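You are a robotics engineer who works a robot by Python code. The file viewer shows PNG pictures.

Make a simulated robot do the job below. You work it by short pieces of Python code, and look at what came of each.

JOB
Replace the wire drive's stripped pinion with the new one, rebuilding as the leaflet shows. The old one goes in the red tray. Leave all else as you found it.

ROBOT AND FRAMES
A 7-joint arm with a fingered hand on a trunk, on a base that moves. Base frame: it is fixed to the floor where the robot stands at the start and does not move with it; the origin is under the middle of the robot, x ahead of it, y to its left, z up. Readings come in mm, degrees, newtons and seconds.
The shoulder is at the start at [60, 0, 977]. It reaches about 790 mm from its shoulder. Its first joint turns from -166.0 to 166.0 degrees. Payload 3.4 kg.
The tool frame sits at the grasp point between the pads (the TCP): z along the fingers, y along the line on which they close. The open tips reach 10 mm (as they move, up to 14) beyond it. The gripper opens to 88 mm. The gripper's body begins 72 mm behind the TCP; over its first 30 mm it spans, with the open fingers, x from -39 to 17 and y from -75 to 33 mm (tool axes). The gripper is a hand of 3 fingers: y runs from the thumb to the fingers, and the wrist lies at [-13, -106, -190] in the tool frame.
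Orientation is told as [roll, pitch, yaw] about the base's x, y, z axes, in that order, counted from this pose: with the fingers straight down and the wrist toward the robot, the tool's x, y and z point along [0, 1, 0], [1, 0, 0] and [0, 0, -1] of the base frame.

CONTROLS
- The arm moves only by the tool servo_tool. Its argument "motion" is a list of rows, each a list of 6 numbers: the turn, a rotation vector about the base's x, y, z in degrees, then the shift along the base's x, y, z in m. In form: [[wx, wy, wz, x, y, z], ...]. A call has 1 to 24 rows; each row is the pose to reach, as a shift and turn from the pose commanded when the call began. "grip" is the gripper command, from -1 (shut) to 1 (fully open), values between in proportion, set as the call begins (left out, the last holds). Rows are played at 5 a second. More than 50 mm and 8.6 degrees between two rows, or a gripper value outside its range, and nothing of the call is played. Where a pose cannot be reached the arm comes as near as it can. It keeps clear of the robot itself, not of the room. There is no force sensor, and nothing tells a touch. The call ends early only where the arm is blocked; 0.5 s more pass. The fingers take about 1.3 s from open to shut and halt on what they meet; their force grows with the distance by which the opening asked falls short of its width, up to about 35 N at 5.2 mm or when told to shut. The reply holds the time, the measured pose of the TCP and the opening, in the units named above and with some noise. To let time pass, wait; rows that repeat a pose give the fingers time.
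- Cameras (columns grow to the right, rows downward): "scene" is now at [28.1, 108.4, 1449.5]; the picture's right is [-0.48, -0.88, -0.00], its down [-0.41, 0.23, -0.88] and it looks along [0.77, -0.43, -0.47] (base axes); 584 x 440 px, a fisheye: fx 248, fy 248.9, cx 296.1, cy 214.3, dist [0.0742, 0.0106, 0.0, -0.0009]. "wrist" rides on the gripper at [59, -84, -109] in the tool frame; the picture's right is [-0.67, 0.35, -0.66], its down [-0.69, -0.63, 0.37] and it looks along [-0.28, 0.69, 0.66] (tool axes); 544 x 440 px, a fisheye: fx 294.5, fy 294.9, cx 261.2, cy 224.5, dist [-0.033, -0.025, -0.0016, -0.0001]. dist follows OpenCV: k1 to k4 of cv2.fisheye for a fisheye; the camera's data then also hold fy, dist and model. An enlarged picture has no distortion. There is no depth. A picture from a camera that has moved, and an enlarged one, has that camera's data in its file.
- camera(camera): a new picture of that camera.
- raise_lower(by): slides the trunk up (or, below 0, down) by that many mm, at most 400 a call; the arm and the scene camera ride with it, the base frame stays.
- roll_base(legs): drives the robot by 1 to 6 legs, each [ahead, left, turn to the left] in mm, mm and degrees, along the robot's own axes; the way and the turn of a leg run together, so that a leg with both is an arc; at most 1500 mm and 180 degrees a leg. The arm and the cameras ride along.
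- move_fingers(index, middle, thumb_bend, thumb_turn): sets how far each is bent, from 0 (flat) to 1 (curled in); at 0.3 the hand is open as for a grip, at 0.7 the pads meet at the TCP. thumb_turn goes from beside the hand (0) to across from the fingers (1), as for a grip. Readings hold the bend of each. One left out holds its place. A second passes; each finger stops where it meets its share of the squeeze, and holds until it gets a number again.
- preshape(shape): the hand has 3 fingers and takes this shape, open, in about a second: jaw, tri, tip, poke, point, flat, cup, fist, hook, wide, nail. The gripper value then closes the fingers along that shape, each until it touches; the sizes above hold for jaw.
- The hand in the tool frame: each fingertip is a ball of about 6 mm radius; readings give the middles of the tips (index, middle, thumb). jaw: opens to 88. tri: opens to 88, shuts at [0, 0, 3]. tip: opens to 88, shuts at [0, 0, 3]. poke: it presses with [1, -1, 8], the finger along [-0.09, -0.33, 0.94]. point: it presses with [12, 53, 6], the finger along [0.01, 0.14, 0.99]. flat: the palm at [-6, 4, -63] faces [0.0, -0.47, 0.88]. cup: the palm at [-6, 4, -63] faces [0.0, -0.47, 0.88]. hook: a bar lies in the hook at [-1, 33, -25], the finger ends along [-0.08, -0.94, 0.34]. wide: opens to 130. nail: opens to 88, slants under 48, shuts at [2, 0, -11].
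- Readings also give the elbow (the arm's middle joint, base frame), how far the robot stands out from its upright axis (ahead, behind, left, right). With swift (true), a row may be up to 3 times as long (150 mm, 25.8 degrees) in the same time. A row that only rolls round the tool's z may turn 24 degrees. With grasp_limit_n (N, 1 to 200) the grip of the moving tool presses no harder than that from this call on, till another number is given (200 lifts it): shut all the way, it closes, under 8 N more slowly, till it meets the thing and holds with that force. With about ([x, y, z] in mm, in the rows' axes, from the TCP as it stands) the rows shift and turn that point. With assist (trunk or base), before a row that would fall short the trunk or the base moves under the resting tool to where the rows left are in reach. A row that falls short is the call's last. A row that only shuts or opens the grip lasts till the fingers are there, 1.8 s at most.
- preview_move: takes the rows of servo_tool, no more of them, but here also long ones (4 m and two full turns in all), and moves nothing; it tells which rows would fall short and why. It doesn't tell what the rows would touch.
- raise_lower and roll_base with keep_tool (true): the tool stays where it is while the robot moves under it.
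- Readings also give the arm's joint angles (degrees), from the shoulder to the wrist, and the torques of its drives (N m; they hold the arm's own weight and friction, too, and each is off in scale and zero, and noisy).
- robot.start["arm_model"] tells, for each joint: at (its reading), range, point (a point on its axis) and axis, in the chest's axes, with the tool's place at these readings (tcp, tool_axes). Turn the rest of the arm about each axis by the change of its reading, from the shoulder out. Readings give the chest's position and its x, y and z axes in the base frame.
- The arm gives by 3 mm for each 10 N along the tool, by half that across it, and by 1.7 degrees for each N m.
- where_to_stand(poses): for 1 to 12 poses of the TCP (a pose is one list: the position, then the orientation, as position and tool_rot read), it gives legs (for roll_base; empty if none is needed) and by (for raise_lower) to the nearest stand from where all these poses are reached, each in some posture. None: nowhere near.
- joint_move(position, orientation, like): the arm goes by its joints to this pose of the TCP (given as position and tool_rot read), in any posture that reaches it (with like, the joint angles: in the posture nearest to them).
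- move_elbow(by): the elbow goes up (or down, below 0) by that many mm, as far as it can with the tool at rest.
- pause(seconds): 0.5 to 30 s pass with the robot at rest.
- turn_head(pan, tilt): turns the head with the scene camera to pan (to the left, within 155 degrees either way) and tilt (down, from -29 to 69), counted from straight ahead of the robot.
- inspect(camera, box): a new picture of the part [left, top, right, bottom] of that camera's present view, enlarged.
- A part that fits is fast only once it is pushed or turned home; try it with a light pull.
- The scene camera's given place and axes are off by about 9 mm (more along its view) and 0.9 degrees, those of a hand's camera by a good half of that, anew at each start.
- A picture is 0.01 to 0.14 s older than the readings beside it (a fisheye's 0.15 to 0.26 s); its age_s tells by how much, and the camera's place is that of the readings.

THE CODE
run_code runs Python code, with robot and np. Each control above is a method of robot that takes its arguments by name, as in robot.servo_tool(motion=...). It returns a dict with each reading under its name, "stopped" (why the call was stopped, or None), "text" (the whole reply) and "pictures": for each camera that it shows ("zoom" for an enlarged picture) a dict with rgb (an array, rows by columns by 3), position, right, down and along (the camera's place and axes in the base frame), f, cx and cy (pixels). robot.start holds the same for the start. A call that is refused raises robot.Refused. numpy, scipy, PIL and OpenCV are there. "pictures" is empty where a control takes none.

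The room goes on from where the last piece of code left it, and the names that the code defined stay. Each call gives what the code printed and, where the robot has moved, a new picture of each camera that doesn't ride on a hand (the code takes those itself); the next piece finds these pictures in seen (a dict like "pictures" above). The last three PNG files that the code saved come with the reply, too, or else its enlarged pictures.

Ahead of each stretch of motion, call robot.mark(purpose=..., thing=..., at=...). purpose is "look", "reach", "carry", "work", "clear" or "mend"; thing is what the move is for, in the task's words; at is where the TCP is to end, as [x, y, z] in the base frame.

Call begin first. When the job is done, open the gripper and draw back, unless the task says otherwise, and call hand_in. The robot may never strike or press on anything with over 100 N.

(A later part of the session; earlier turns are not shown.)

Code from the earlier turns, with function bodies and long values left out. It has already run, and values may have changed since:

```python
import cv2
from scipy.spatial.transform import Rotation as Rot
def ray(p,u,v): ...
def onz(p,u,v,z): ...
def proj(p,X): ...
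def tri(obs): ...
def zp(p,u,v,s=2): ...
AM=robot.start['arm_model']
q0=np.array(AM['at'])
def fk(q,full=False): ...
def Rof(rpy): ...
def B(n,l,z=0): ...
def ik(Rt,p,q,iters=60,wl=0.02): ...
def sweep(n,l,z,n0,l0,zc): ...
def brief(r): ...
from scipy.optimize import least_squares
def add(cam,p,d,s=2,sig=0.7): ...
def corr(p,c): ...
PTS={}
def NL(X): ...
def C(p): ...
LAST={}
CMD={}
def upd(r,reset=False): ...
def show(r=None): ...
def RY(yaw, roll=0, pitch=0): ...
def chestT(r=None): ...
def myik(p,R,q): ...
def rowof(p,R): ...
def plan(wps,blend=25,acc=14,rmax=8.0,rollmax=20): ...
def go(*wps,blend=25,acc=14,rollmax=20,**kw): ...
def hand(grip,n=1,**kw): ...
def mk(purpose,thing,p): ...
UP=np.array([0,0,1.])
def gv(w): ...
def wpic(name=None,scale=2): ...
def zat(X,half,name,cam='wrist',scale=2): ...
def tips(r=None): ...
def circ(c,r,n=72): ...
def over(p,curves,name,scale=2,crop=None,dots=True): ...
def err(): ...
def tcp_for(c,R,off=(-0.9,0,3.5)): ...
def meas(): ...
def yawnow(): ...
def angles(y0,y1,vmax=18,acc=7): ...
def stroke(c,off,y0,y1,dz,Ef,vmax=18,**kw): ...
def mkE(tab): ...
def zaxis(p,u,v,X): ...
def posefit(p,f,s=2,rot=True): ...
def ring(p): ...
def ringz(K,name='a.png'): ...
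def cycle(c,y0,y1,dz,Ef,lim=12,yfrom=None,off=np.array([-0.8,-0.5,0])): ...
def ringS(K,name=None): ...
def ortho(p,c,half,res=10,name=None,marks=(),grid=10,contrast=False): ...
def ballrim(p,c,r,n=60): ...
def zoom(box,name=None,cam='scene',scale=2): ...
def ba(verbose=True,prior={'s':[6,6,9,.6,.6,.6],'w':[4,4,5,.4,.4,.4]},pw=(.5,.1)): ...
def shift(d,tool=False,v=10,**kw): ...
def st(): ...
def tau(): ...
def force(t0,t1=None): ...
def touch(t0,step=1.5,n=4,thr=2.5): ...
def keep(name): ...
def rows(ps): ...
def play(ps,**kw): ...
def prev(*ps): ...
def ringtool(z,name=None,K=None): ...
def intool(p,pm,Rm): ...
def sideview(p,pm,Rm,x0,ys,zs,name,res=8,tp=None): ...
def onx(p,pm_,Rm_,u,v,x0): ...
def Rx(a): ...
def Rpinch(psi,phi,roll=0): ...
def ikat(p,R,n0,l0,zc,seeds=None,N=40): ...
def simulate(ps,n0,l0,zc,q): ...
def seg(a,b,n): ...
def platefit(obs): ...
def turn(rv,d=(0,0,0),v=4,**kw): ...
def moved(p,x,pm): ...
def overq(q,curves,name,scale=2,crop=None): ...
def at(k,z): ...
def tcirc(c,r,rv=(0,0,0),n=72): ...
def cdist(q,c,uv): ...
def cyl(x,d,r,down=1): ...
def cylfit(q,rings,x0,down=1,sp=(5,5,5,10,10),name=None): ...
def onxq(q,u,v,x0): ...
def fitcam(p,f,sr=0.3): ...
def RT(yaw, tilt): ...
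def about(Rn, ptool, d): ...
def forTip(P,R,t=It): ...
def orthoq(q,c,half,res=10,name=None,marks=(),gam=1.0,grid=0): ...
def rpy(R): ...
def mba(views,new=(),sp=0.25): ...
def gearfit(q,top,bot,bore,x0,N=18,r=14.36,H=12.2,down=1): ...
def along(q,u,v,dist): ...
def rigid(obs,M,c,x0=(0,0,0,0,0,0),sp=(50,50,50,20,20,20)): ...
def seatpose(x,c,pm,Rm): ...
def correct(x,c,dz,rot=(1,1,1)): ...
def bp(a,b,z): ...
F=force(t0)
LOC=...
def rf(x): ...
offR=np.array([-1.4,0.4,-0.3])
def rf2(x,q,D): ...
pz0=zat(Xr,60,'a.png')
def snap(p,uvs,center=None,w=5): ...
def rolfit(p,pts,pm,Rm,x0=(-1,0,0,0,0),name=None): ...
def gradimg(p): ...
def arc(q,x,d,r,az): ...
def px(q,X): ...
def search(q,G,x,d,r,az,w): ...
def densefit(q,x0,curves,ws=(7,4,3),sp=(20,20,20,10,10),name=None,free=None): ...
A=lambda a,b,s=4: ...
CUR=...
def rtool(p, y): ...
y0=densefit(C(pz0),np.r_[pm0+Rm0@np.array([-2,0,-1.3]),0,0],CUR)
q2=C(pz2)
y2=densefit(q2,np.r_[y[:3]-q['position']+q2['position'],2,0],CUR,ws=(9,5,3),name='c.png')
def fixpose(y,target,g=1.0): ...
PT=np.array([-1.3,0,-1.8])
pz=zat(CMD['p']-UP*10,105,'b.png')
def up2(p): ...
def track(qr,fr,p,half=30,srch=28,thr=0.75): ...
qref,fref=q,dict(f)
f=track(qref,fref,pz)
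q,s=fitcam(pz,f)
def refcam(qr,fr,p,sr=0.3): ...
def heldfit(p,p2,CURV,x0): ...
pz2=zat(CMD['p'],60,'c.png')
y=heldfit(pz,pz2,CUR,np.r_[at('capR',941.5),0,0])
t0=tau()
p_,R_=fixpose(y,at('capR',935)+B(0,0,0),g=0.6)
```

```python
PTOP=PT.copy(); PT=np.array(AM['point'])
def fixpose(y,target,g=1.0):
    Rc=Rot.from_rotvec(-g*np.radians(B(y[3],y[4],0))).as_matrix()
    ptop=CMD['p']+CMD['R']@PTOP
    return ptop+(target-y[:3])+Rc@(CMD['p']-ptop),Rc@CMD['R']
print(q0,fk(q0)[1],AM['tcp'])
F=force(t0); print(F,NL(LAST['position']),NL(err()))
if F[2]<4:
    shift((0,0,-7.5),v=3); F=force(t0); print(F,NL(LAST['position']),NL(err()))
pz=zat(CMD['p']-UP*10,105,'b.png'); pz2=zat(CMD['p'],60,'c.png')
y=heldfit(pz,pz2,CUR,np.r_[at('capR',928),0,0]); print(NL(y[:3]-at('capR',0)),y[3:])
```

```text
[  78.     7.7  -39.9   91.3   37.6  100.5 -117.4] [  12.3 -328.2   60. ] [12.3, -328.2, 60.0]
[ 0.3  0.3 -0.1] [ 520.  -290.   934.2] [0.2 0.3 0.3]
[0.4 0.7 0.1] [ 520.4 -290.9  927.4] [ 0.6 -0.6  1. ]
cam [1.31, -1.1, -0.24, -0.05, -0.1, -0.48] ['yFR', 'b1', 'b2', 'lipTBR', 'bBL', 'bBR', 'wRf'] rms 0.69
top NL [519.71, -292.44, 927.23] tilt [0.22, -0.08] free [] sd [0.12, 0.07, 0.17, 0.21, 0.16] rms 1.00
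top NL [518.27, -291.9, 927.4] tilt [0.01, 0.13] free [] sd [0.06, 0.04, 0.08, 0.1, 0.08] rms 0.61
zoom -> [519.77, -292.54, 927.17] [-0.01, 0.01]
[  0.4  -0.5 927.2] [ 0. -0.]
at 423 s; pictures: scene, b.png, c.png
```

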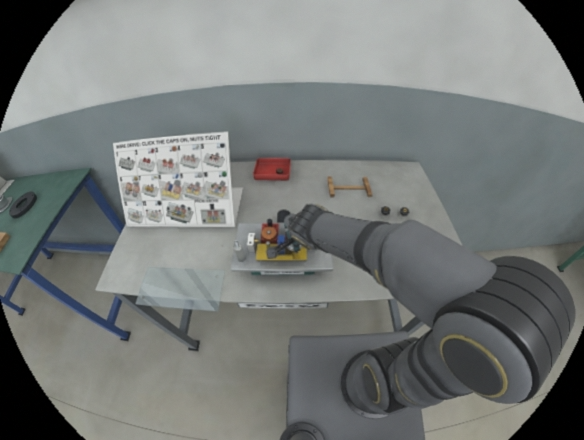

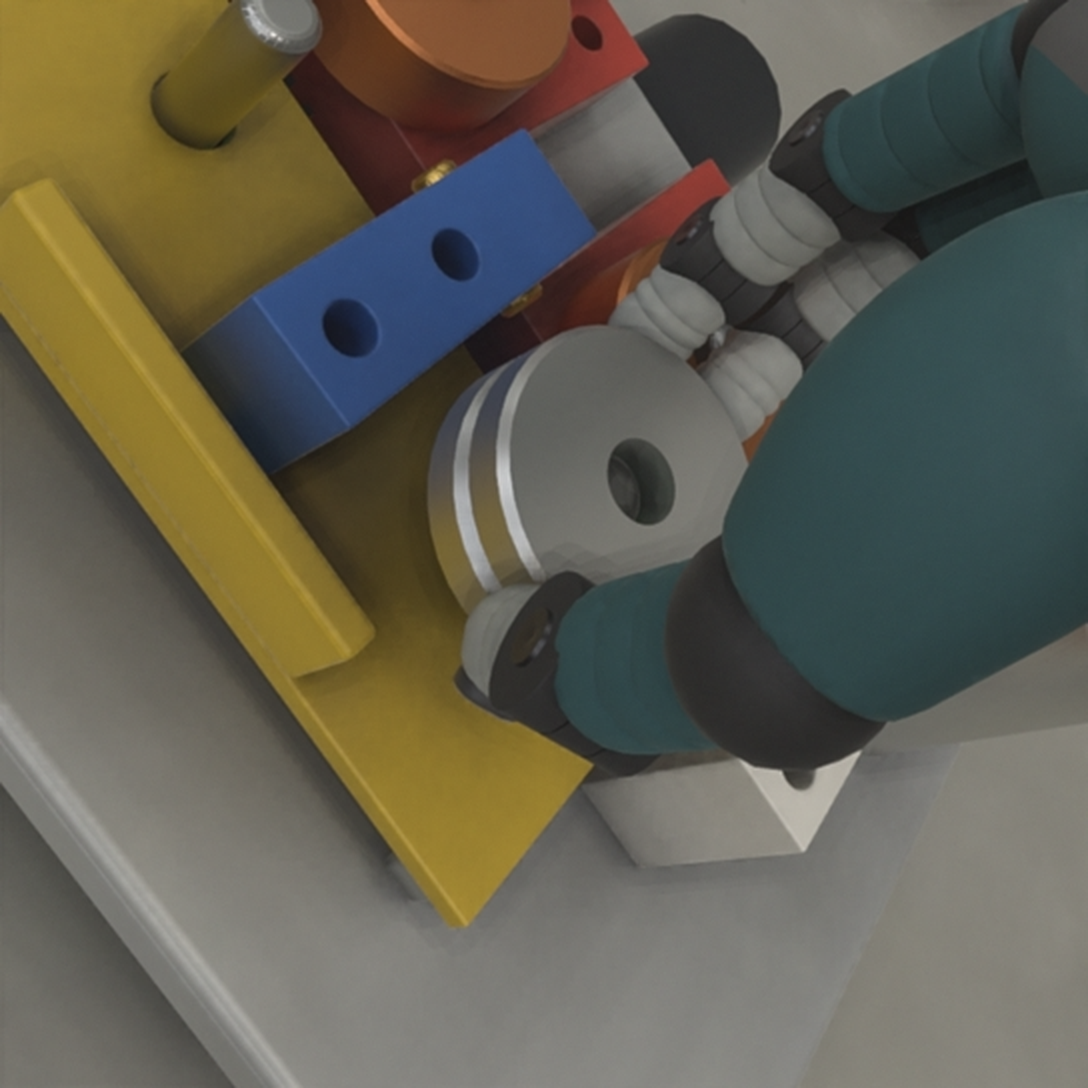

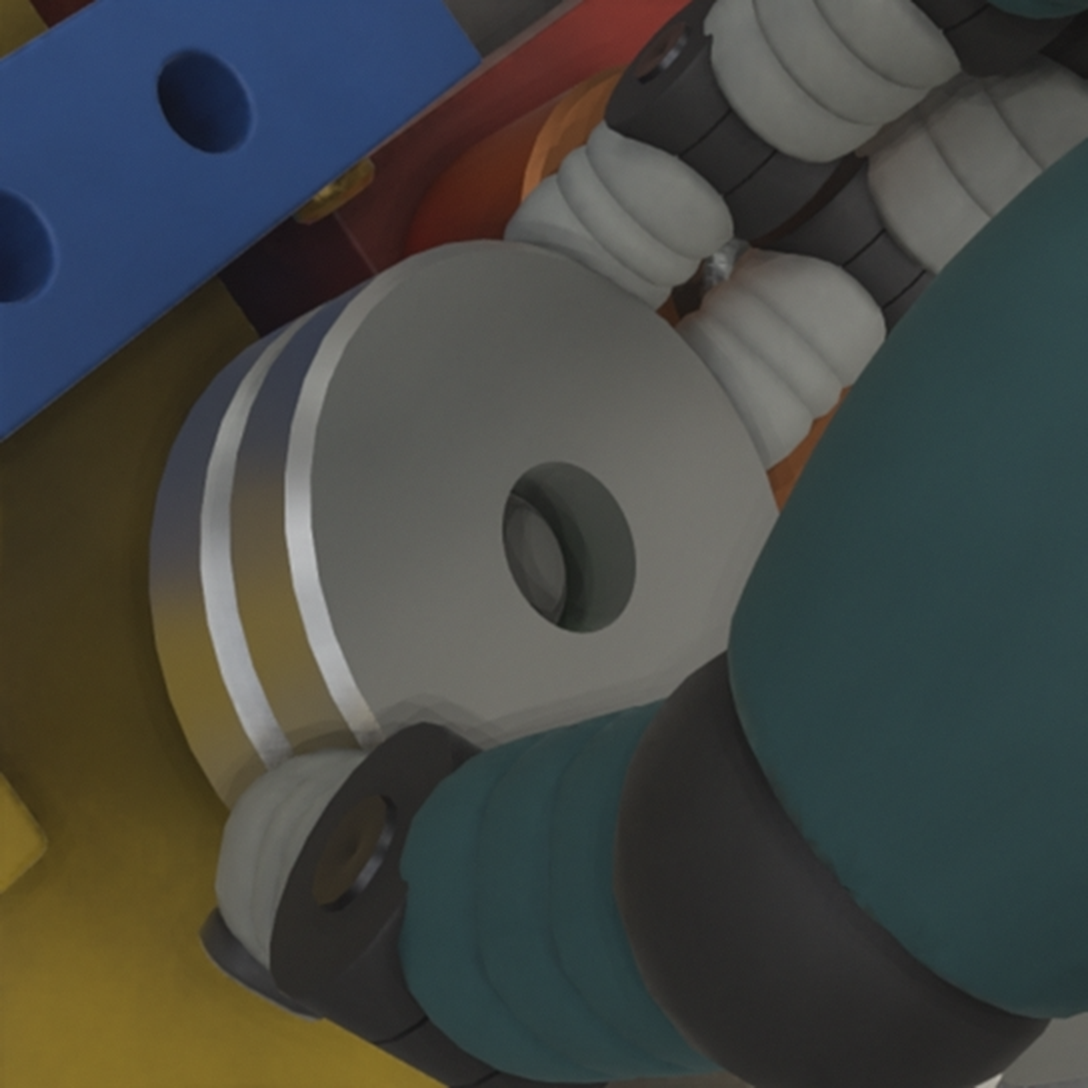

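```python
shift((-0.2,0.3,-2.8),v=3); print(force(t0),NL(LAST['position']))
mk('clear','right steel roller',CMD['p']+UP*40)
hand(gv(43)); st(); print(force(t0))
pz=zat(CMD['p']-UP*10,105,'b.png')
```

```text
[ 0.8  1.  -0.3] [ 520.  -290.8  923.7]
t 425.3 stop None NL [520.49, -290.99, 923.4] rot [-1.3, -1.2, -3.1] err [0.92, -0.95, -0.21] w 43.6 q [-11.1, -7.0, 20.2, 135.2, -30.5, 17.0, 42.4] chest z 1017.1
   tips [[6.2, 26.3, 3.0], [-9.5, 28.0, 3.3], [0.3, -29.2, 2.8]] tau [0.43, -3.37, -0.16, -4.77, -0.04, -0.35, 0.06]
[0.8 0.4 0.6]
at 425 s; pictures: scene, b.png
```

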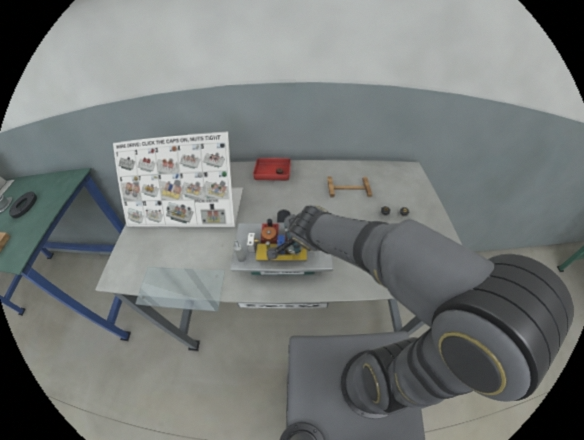

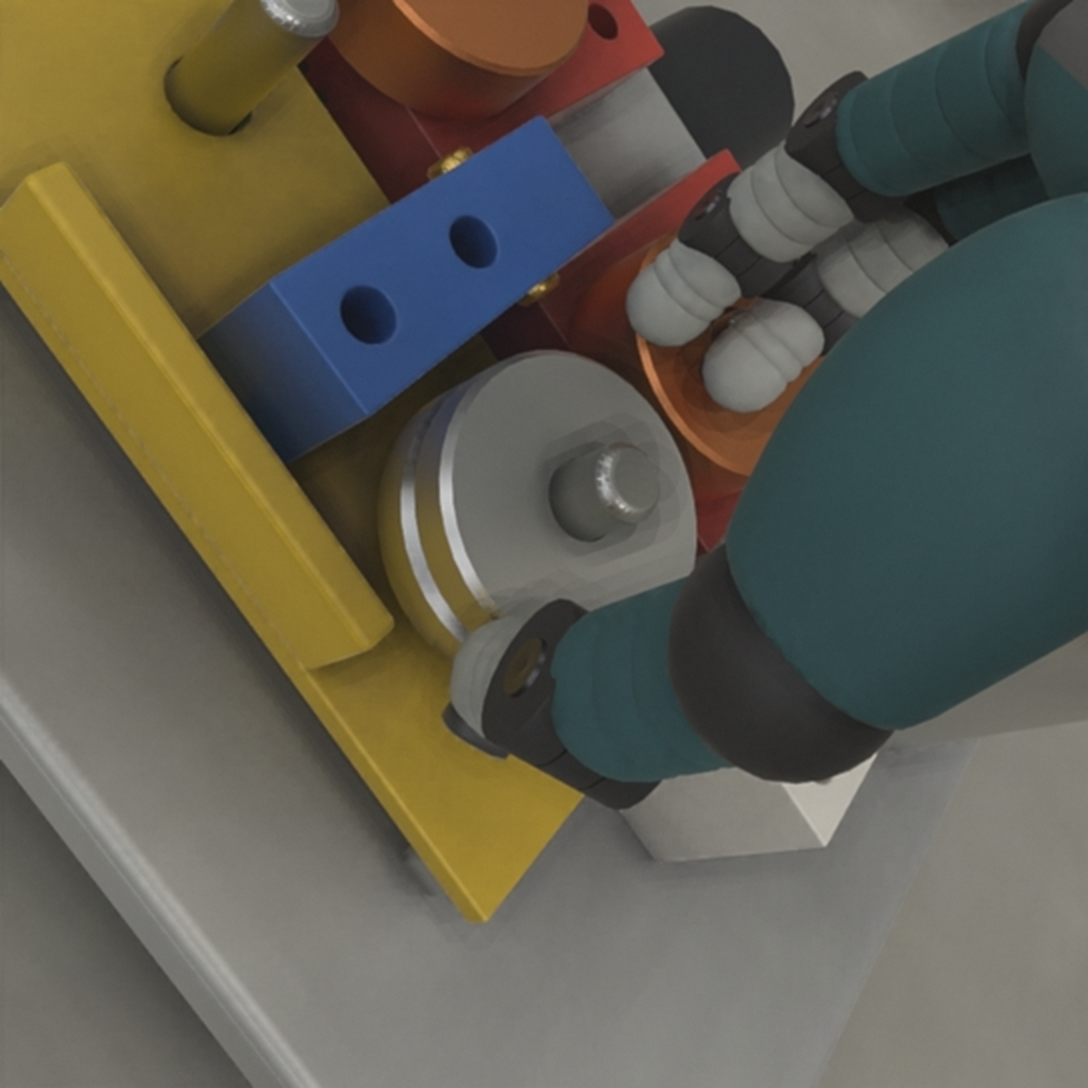

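```python
q,s=refcam(qref,fref,pz)
CUR2=[(0,19.02,A(0,115)),(1.03,20,A(0,60)),(15.03,20,A(-5,50)),(0,19.04,A(135,200))]
y=densefit(q,np.r_[at('capR',913),0,0],CUR2,ws=(9,5,3))
assert y[2]<914.5
Rr=RT(15,1.8)
tgt=LOC['rolL']+UP*26-Rr@offR
W=[(CMD['p']+UP*55,Rr,35),(B(530,-420,985),Rr,45),(tgt+UP*60+B(0,30,0),Rr,45),(tgt,Rr,22)]
ps=plan(W,blend=40); print(len(ps)); prev(*ps[:24])
print([NL(p).round(0).tolist() for p,_ in ps])
mk('reach','left steel roller',LOC['rolL'])
play(ps,grip=gv(52)); st()
pz=zat(LOC['rolL'],60,'b.png')
CUR3=[(0,5.3,A(0,350,10)),(0,19.02,A(-20,100)),(1.03,20,A(-20,60)),(15.03,20,A(-20,62)),(0,19.04,A(135,215))]
y=densefit(C(pz),np.r_[LOC['rolL'],0,0],CUR3,ws=(25,12,5,3),sp=(3,3,3,.3,.3),name='b.png')
```

```text
cam [0.9, -1.37, -0.93, -0.08, -0.09, -0.31] ['yFR', 'b1', 'b2', 'lipTBR', 'bBL', 'bBR', 'wRf'] rms 0.73
top NL [519.65, -292.11, 912.39] tilt [0.12, -0.09] free [] sd [0.21, 0.1, 0.29, 0.31, 0.24] rms 1.12
16
every row is in reach
[[520.0, -290.0, 935.0], [520.0, -291.0, 959.0], [521.0, -307.0, 978.0], [524.0, -347.0, 981.0], [528.0, -390.0, 983.0], [531.0, -432.0, 980.0], [535.0, -474.0, 971.0], [539.0, -515.0, 960.0], [543.0, -556.0, 950.0], [547.0, -597.0, 939.0], [551.0, -637.0, 929.0], [554.0, -663.0, 917.0], [554.0, -677.0, 904.0], [555.0, -688.0, 887.0], [555.0, -697.0, 869.0], [555.0, -701.0, 860.0]]
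t 429.6 stop None NL [555.89, -701.53, 860.9] rot [0.1, -1.6, -3.2] err [1.19, -0.7, 0.91] w 50.7 q [-84.6, -39.5, -120.3, 111.1, 1.7, 27.0, -65.2] chest z 1016.5
   tips [[6.4, 30.3, 2.5], [-8.7, 31.4, 2.8], [-1.6, -32.4, 3.0]] tau [0.49, 8.21, 3.72, -3.68, 0.27, -0.14, 0.07]
top NL [563.25, -701.86, 822.95] tilt [-0.15, -8.79] free [] sd [0.15, 0.07, 0.23, 0.27, 0.24] rms 2.33
at 430 s; pictures: scene, b.png
```

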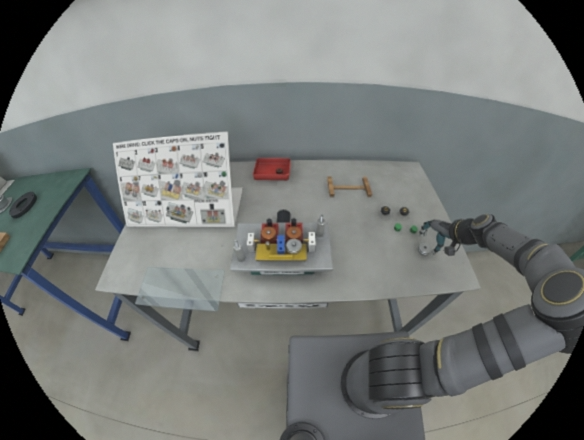

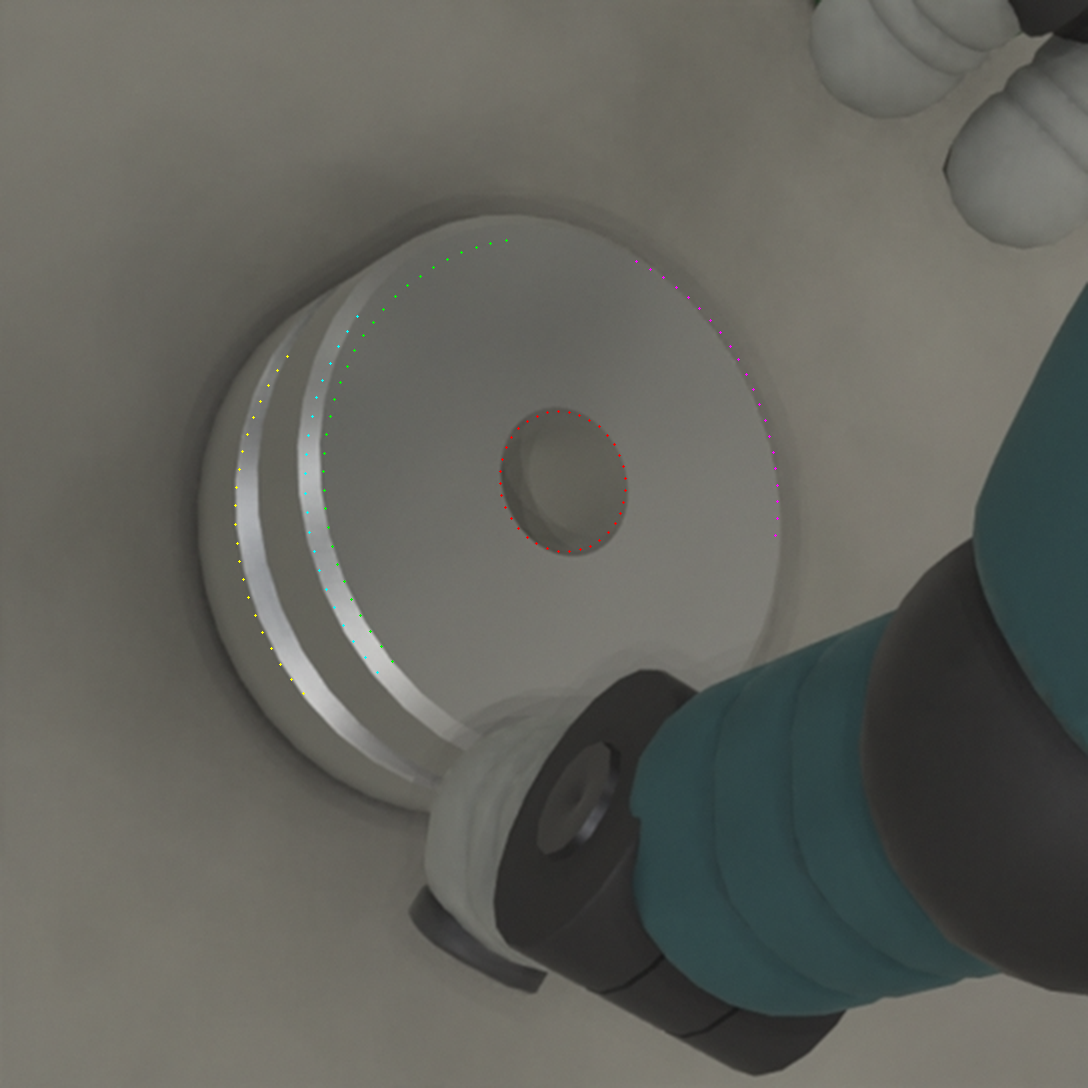

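```python
def tooloff(p,X):
    Rm=meas()[1]; return Rm.T@(X-np.array(p['position']))+np.array([59,-84,-109.])
q=C(pz)
y=densefit(q,np.r_[onz(*zp(q,564,481),834.3),0,0],CUR3,ws=(6,4,3),sp=(3,3,3,.3,.3),name='b.png')
to=tooloff(pz,y[:3]); print(to, tooloff(pz0,y0[:3]))
```

```text
top NL [554.73, -699.68, 834.77] tilt [0.03, -0.06] free [] sd [0.06, 0.03, 0.1, 0.12, 0.09] rms 0.55
[ 1.7 -1.2 25.1] [-1.3  0.4 -2.4]
at 430 s; pictures: b.png
```

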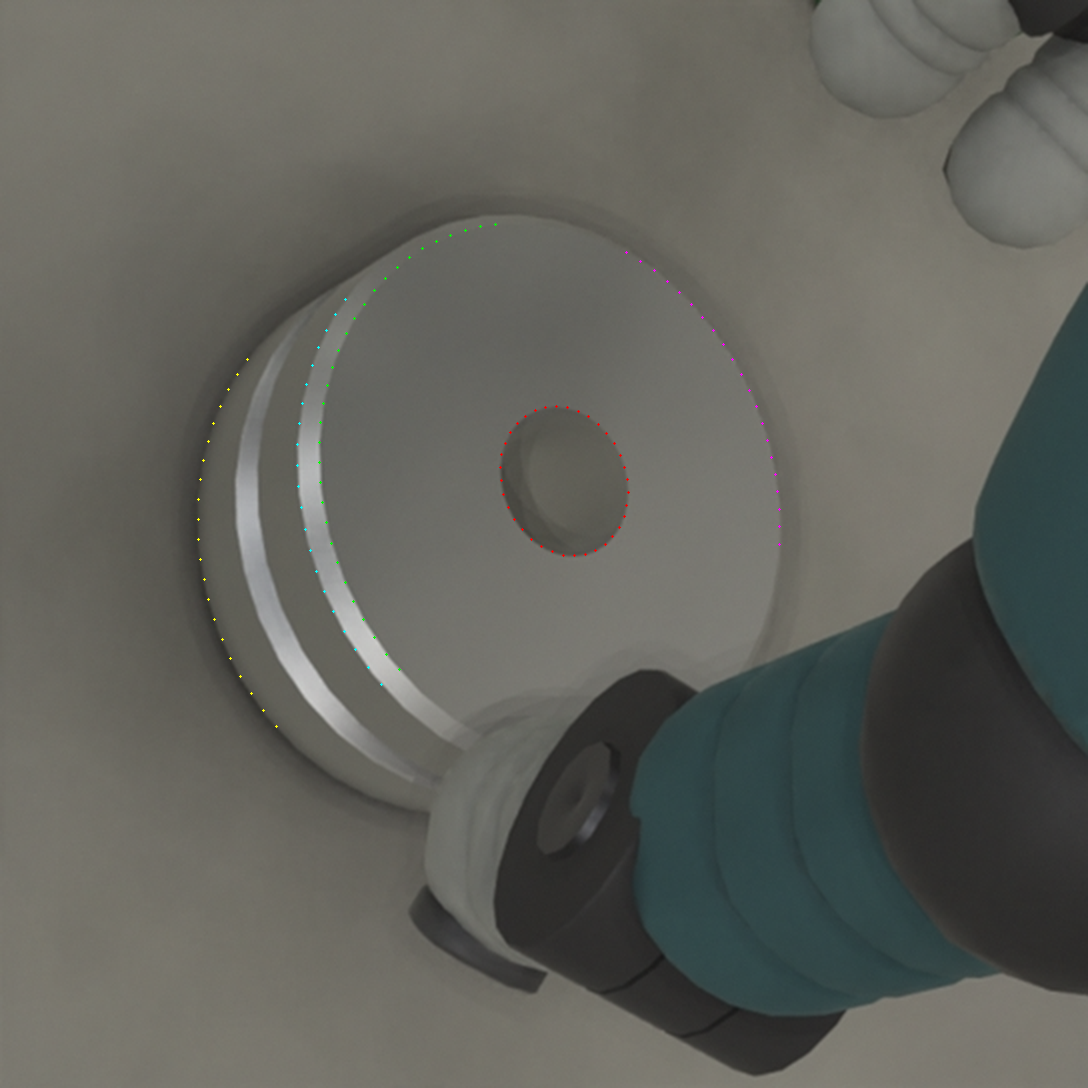

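```python
shift(to-np.array([-1.3,0.4,-1.7]),tool=True,v=10)
t0=tau(); hand(gv(32),grasp_limit_n=18); st(); print(force(t0))
pz0=zat(y[:3],60,'a.png')
y0=densefit(C(pz0),np.r_[C(pz0)['position']+(y2[:3]-q2['position']),0,0],CUR,ws=(9,5,3),name='a.png'); print(tooloff(pz0,y0[:3]))
```

```text
t 432.5 stop None NL [552.35, -699.12, 832.5] rot [0.1, -1.7, -3.3] err [-0.81, -1.01, -0.65] w 32.0 q [-85.9, -42.8, -122.6, 112.6, -0.1, 23.1, -66.1] chest z 1016.5
   tips [[4.2, 22.0, 2.8], [-9.6, 22.6, 2.4], [0.8, -24.0, 2.2]] tau [0.61, 8.56, 4.0, -3.16, 0.23, -0.14, 0.06]
[ 1.2 -0.1 -2.2]
top NL [553.22, -699.64, 835.88] tilt [-3.98, -1.35] free [] sd [0.15, 0.08, 0.21, 0.23, 0.18] rms 2.25
[-1.2 -0.5 -1.6]
at 432 s; pictures: scene, a.png
```

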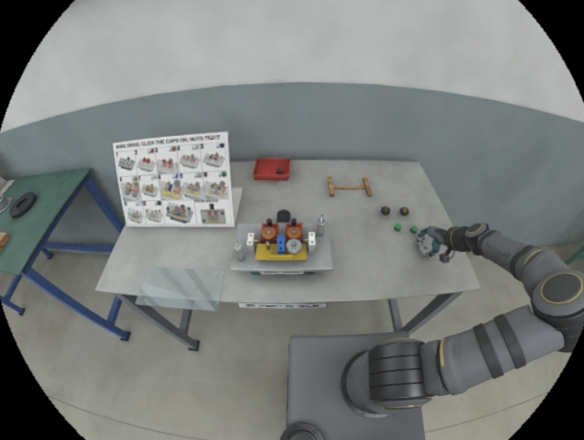

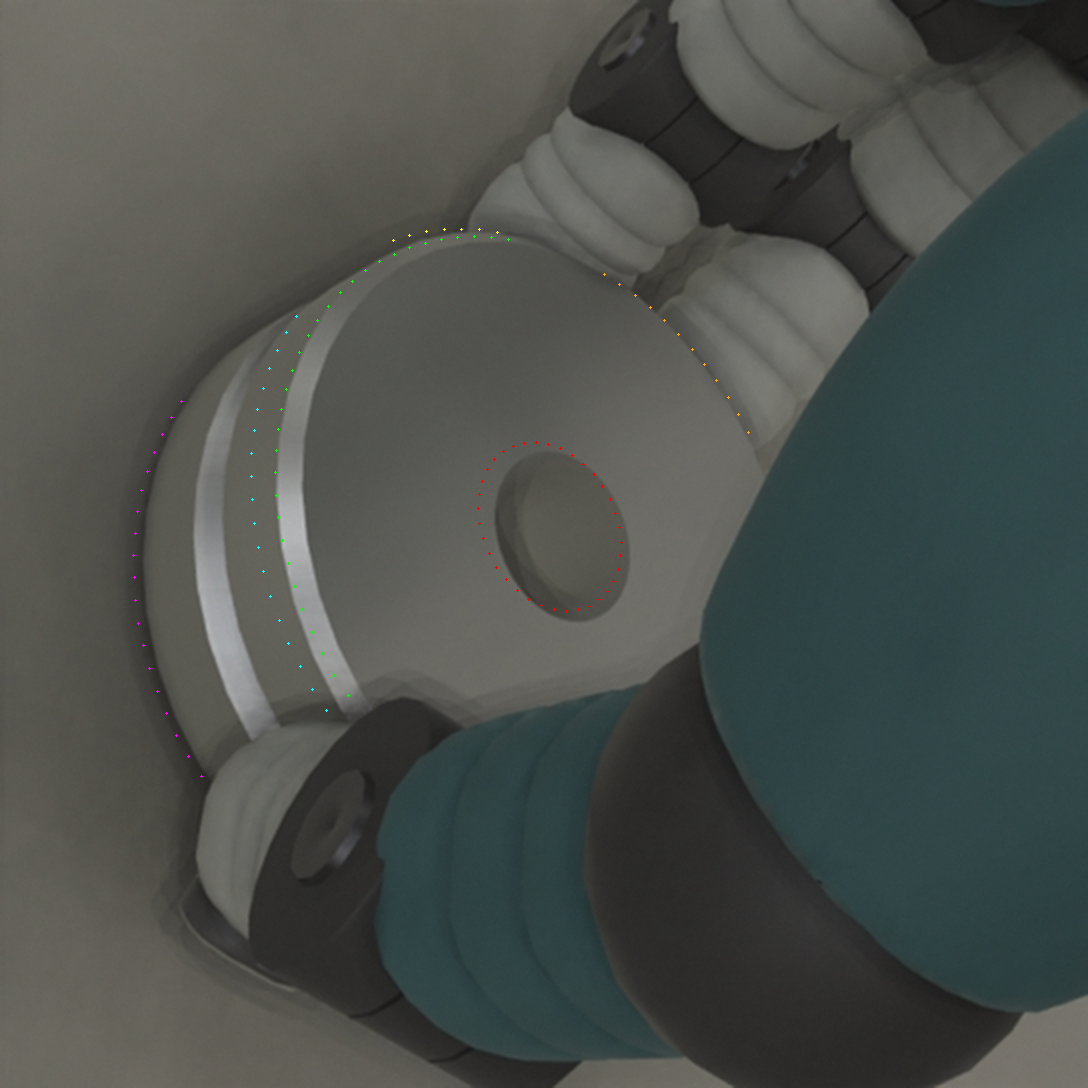

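```python
def rolinit(q,x0):
    x=densefit(q,x0,[(0,5.3,A(0,350,10))],ws=(24,10,4),sp=(2,2,.3,.1,.1))
    return x
y0=densefit(C(pz0),np.r_[along(C(pz0),563,536,152.7),0,0],CUR,ws=(6,4,3)); PTOP=tooloff(pz0,y0[:3]); print(PTOP)
mk('carry','left steel roller',at('capL',922))
tgt=at('capL',922.6+16+11)-Rr@PTOP
W=[(CMD['p']+UP*25,Rr,16),(CMD['p']+UP*75+B(0,20,0),Rr,35),(B(535,-480,985),Rr,45),(B(520,-280,990),Rr,42),(tgt+UP*15,Rr,20),(tgt,Rr,10)]
ps=plan(W,blend=40); print(len(ps)); prev(*ps[:24])
play(ps); st()
pz=zat(CMD['p']-UP*10,115,'b.png'); pz2=zat(CMD['p'],60,'c.png')
```

```text
top NL [553.64, -700.59, 835.83] tilt [-0.01, 0.18] free [] sd [0.06, 0.03, 0.08, 0.1, 0.07] rms 0.51
[-2.2 -0.3 -1.5]
19
every row is in reach
t 437.9 stop None NL [518.88, -223.37, 947.4] rot [0.0, -1.6, -3.3] err [0.35, -1.55, -0.7] w 32.2 q [-13.1, -1.9, 28.8, 125.1, -37.3, 25.9, 56.3] chest z 1016.6
   tips [[4.2, 22.0, 2.8], [-8.7, 21.8, 2.4], [0.2, -23.9, 2.4]] tau [0.46, -4.67, -0.14, -5.57, -0.18, -0.38, 0.07]
at 438 s; pictures: scene, b.png, c.png
```

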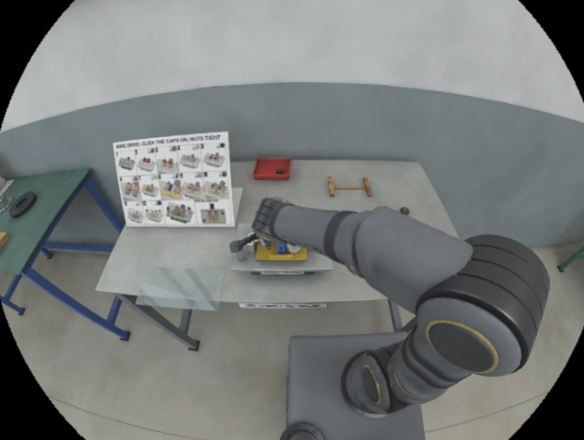

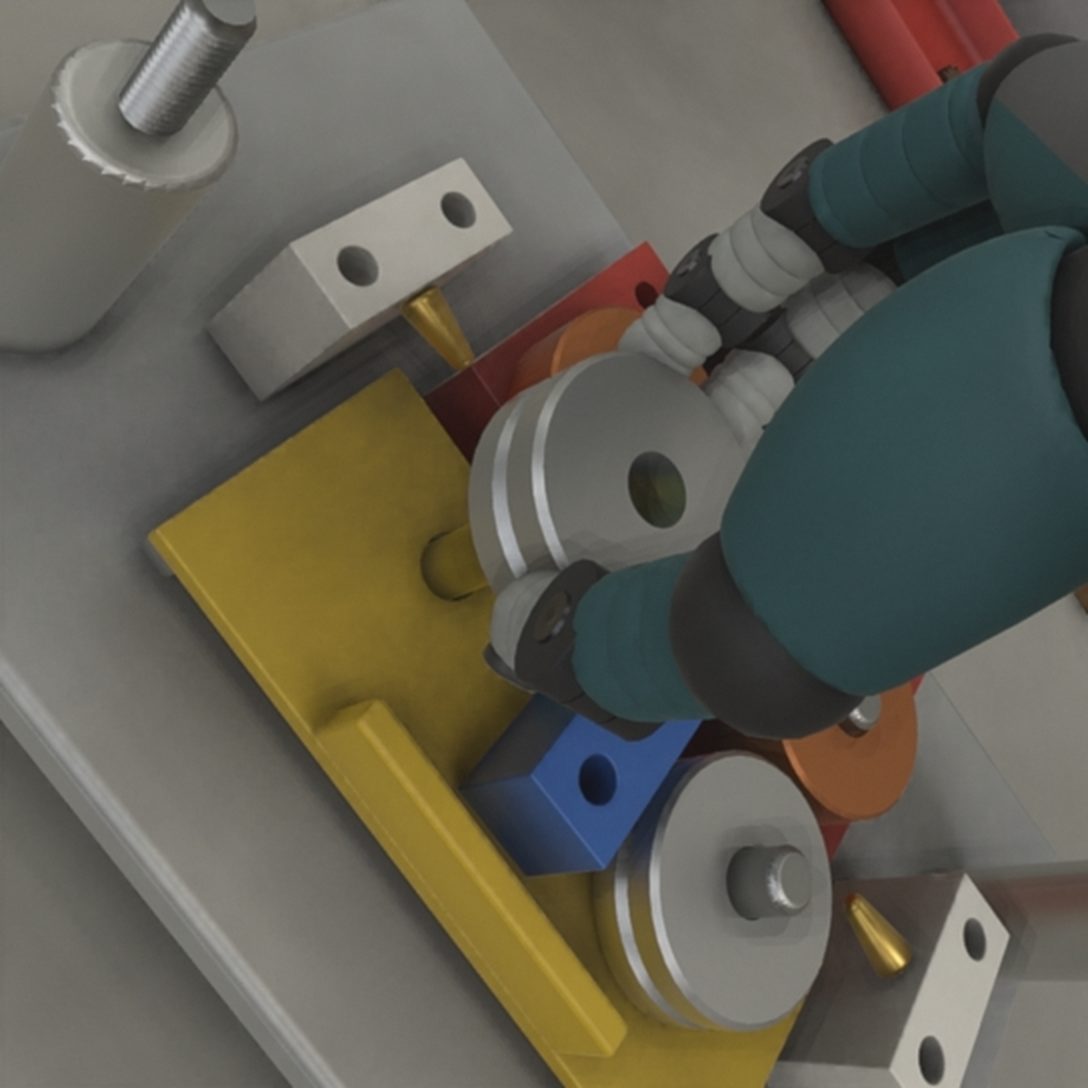

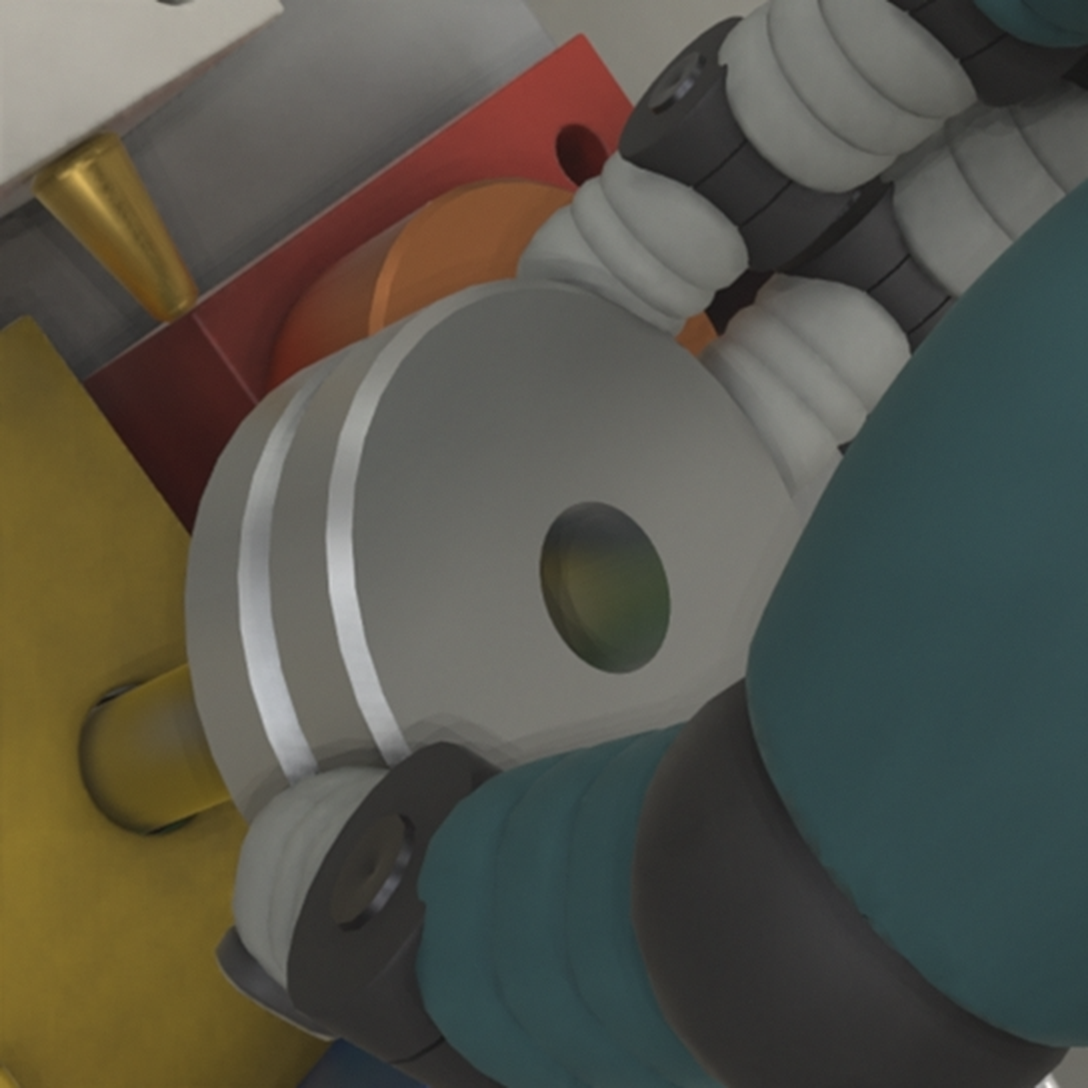

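```python
qrefR,frefR=qref,fref
f={'wL1':(357,266),'wL2':(458,209),'wR1':(931,1057),'wR2':(975,938),'shR':(793,880),'b1':(597,779),'yFL':(154,533),'yBL':(398,369),'lipTBL':(381,701)}
q,s=fitcam(pz,f); print(s.x.round(2),s.fun.round(1))
qref,fref=q,f; qrefL,frefL=q,f
def heldfit(p,p2,CURV,uv,uv2,dist=152.7,tilt=(0,0)):
    q,s=refcam(qref,fref,p); q2=C(p2)
    y2=densefit(q2,np.r_[along(q2,*uv2,dist),tilt],CURV,ws=(9,5,3))
    X=q['position']+Rot.from_rotvec(np.radians(s.x[3:])).as_matrix()@(y2[:3]-q2['position']); t=y2[3:5]+NL(s.x[3:])[:2]
    y=densefit(q,np.r_[X,t],CURV,ws=(4,3)); print('zoom ->',NL(X).round(2).tolist(),t.round(2).tolist())
    return np.r_[(X+y[:3])/2,0.75*t+0.25*y[3:5]]
y=heldfit(pz,pz2,CUR,None,(605,587),tilt=(2,0)); print(NL(y[:3]-at('capL',0)),y[3:])
overq(q,[circ(at('capL',896.8),5),circ(at('capL',905),5),circ(at('capR',921.5),5),circ(at('capR',911.8),20)],'b.png',crop=(300,400,1000,1088))
```

```text
[ 0.3  1.4  0.6 -0.1  0.1 -0.4] [ 0.7  1.2  0.   1.2  0.5  0.5 -0.2 -0.5  0.6 -0.2 -0.8  1.8 -0.2 -0.5 -0.8 -1.7  0.2 -1.7 -0.3  0.2 -1.3  0.1  0.5  0.2]
cam [0.36, 1.33, 0.61, -0.07, 0.01, -0.36] ['wL1', 'wL2', 'wR2', 'shR', 'b1', 'yFL', 'yBL', 'lipTBL'] rms 0.10
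top NL [518.79, -226.72, 948.18] tilt [2.58, 0.73] free [] sd [0.06, 0.03, 0.08, 0.1, 0.08] rms 0.70
top NL [518.74, -225.19, 948.79] tilt [2.88, 0.56] free [] sd [0.15, 0.08, 0.19, 0.23, 0.18] rms 0.91
zoom -> [518.74, -225.28, 948.78] [2.51, 0.72]
[  0.   -1.2 948.8] [2.6 0.7]
at 438 s; pictures: b.png
```

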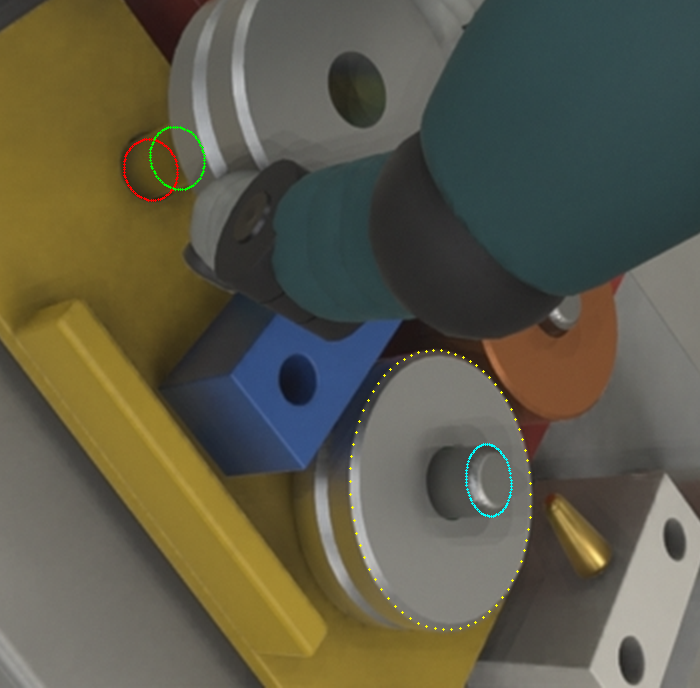

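```python
TL=lambda z: at('capL',z)+B(0.15,0.15,0)
p_,R_=fixpose(y,TL(940.5),g=0.75)
go((p_,R_,5)); st()
pz=zat(CMD['p']-UP*10,115,'b.png'); pz2=zat(CMD['p'],60,'c.png')
def holeuv(p):
    q=C(p); X=q['position']+meas()[1]@(PTOP-np.array([59,-84,-109.]))+(np.array(p['position'])-q['position'])
    x=densefit(q,np.r_[X,0,0],[(0,5.3,A(0,350,10))],ws=(24,10,4),sp=(2,2,2,.1,.1)); return px(q,x[None,:3])[0]
uv=holeuv(pz2); print(uv)
y=heldfit(pz,pz2,CUR,None,uv); print(NL(y[:3]-TL(0)),y[3:])
```

```text
t 439.5 stop None NL [519.42, -221.51, 938.8] rot [-1.8, -1.8, -3.2] err [0.74, -0.98, -0.94] w 33.0 q [-13.7, 0.0, 29.9, 124.9, -43.8, 27.1, 62.2] chest z 1016.6
   tips [[4.2, 22.0, 2.8], [-8.7, 22.7, 3.3], [0.3, -23.9, 2.6]] tau [0.36, -5.22, 0.05, -5.11, -0.12, -0.31, 0.04]
top NL [519.32, -222.9, 939.42] tilt [0.07, 0.0] free [] sd [0.24, 0.17, 0.3, 0.15, 0.1] rms 0.37
[584.5 549.3]
cam [0.21, -0.65, 0.53, -0.05, 0.02, -0.34] ['wL1', 'wL2', 'wR1', 'wR2', 'shR', 'b1', 'yFL', 'yBL', 'lipTBL'] rms 0.40
top NL [518.68, -222.7, 940.08] tilt [0.97, 0.06] free [] sd [0.06, 0.04, 0.08, 0.1, 0.08] rms 0.62
top NL [519.13, -223.1, 940.66] tilt [1.46, -0.24] free [] sd [0.15, 0.09, 0.19, 0.26, 0.21] rms 1.00
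zoom -> [519.21, -223.21, 940.59] [0.92, 0.07]
[  0.3   0.7 940.6] [ 1.1 -0. ]
at 440 s; pictures: scene, b.png, c.png
```

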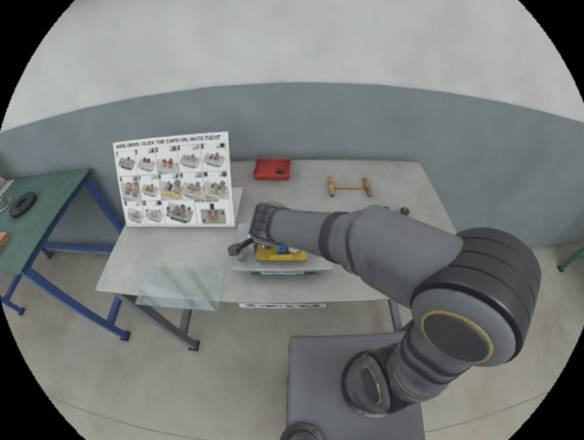

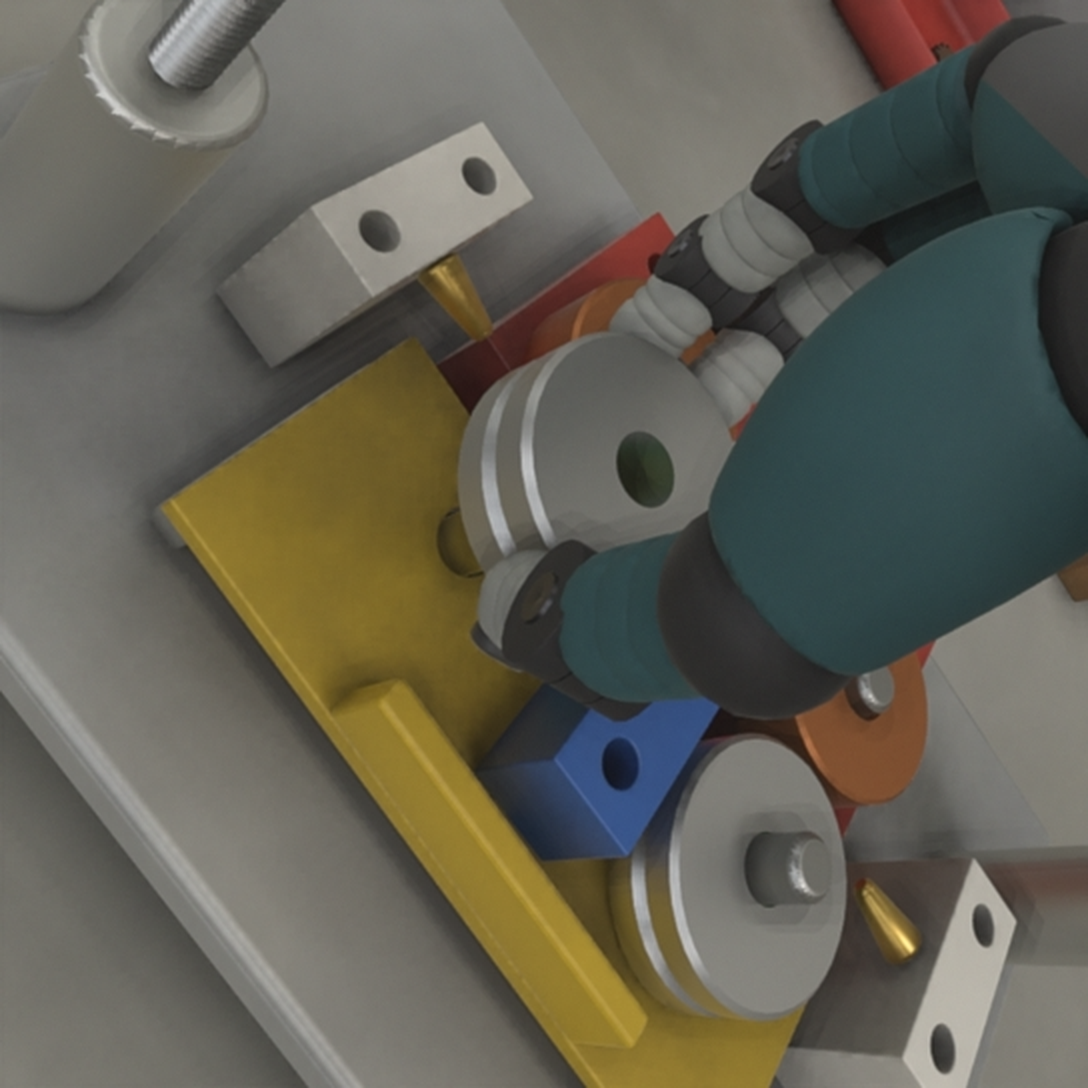

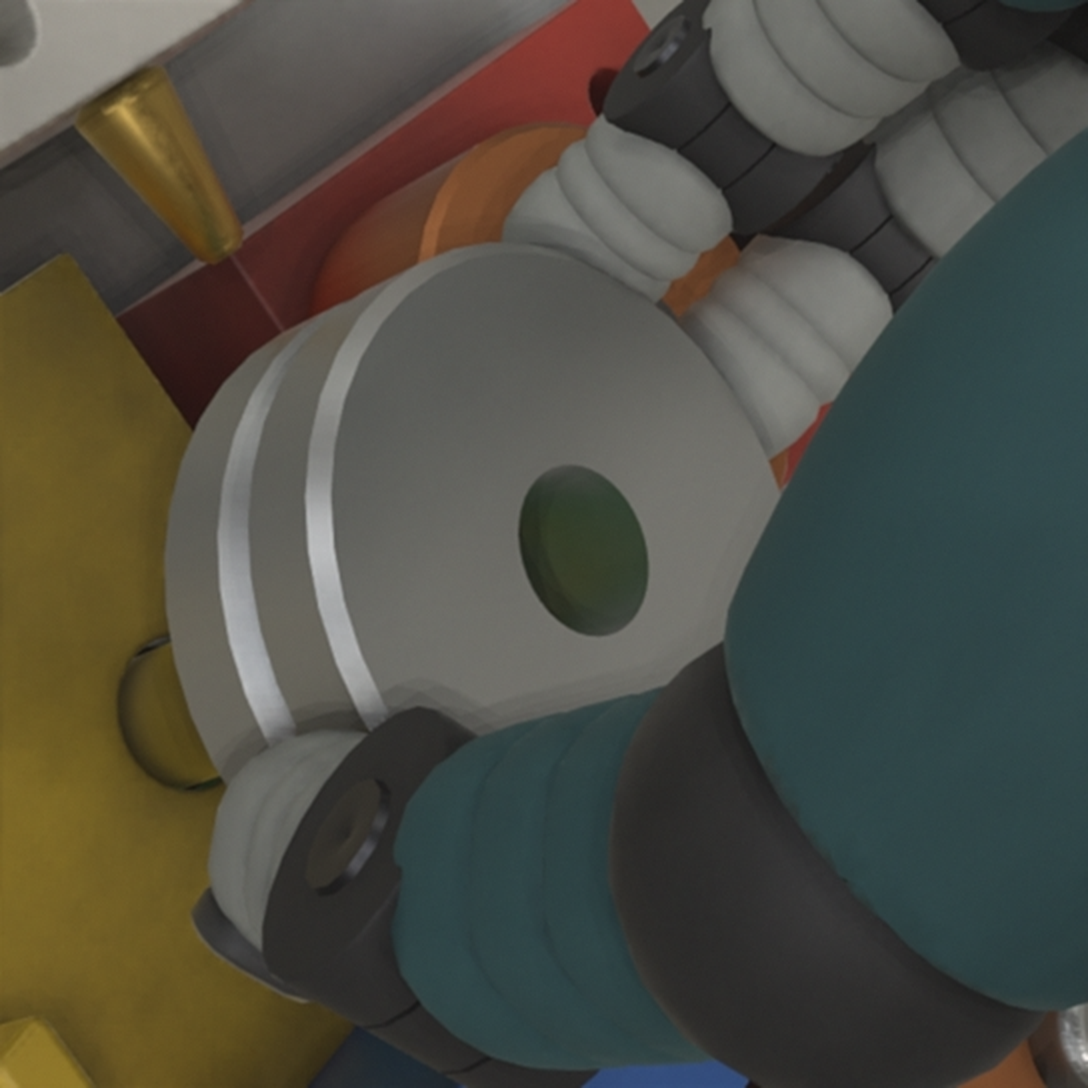

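```python
t0=tau()
p_,R_=fixpose(y,TL(939),g=0.8)
play([(p_,R_),(p_-UP*2,R_),(p_-UP*4.5,R_)]); F=force(t0); print(F,NL(LAST['position']),NL(err()))
if F[2]<3.5:
    shift((0,0,-8.5),v=3); F=force(t0); print(F,NL(LAST['position']),NL(err()))
pz=zat(CMD['p']-UP*10,115,'b.png'); pz2=zat(CMD['p'],60,'c.png')
uv=holeuv(pz2); y=heldfit(pz,pz2,CUR,None,uv); print(NL(y[:3]-TL(0)),y[3:])
```

```text
[-0.6 -0.2  2. ] [ 518.9 -220.8  933.5] [ 0.5  0.4 -0.1]
[ 0.5 -0.4  0.8] [ 518.4 -221.2  925.4] [-0.   0.1  0.3]
top NL [517.16, -224.62, 926.67] tilt [-0.02, -0.01] free [] sd [0.22, 0.17, 0.27, 0.1, 0.1] rms 0.26
cam [1.57, 0.47, -0.53, 0.02, 0.21, -0.39] ['wL1', 'wL2', 'wR2', 'shR', 'b1', 'yFL', 'yBL', 'lipTBL'] rms 0.92
top NL [516.84, -224.51, 927.0] tilt [-0.2, 0.06] free [] sd [0.07, 0.04, 0.08, 0.1, 0.08] rms 0.61
top NL [518.4, -223.44, 926.33] tilt [0.2, 0.09] free [] sd [0.14, 0.09, 0.19, 0.24, 0.18] rms 0.99
zoom -> [518.29, -223.54, 926.47] [-0.25, 0.26]
[ -0.5   0.4 926.4] [-0.1  0.2]
at 442 s; pictures: scene, b.png, c.png
```

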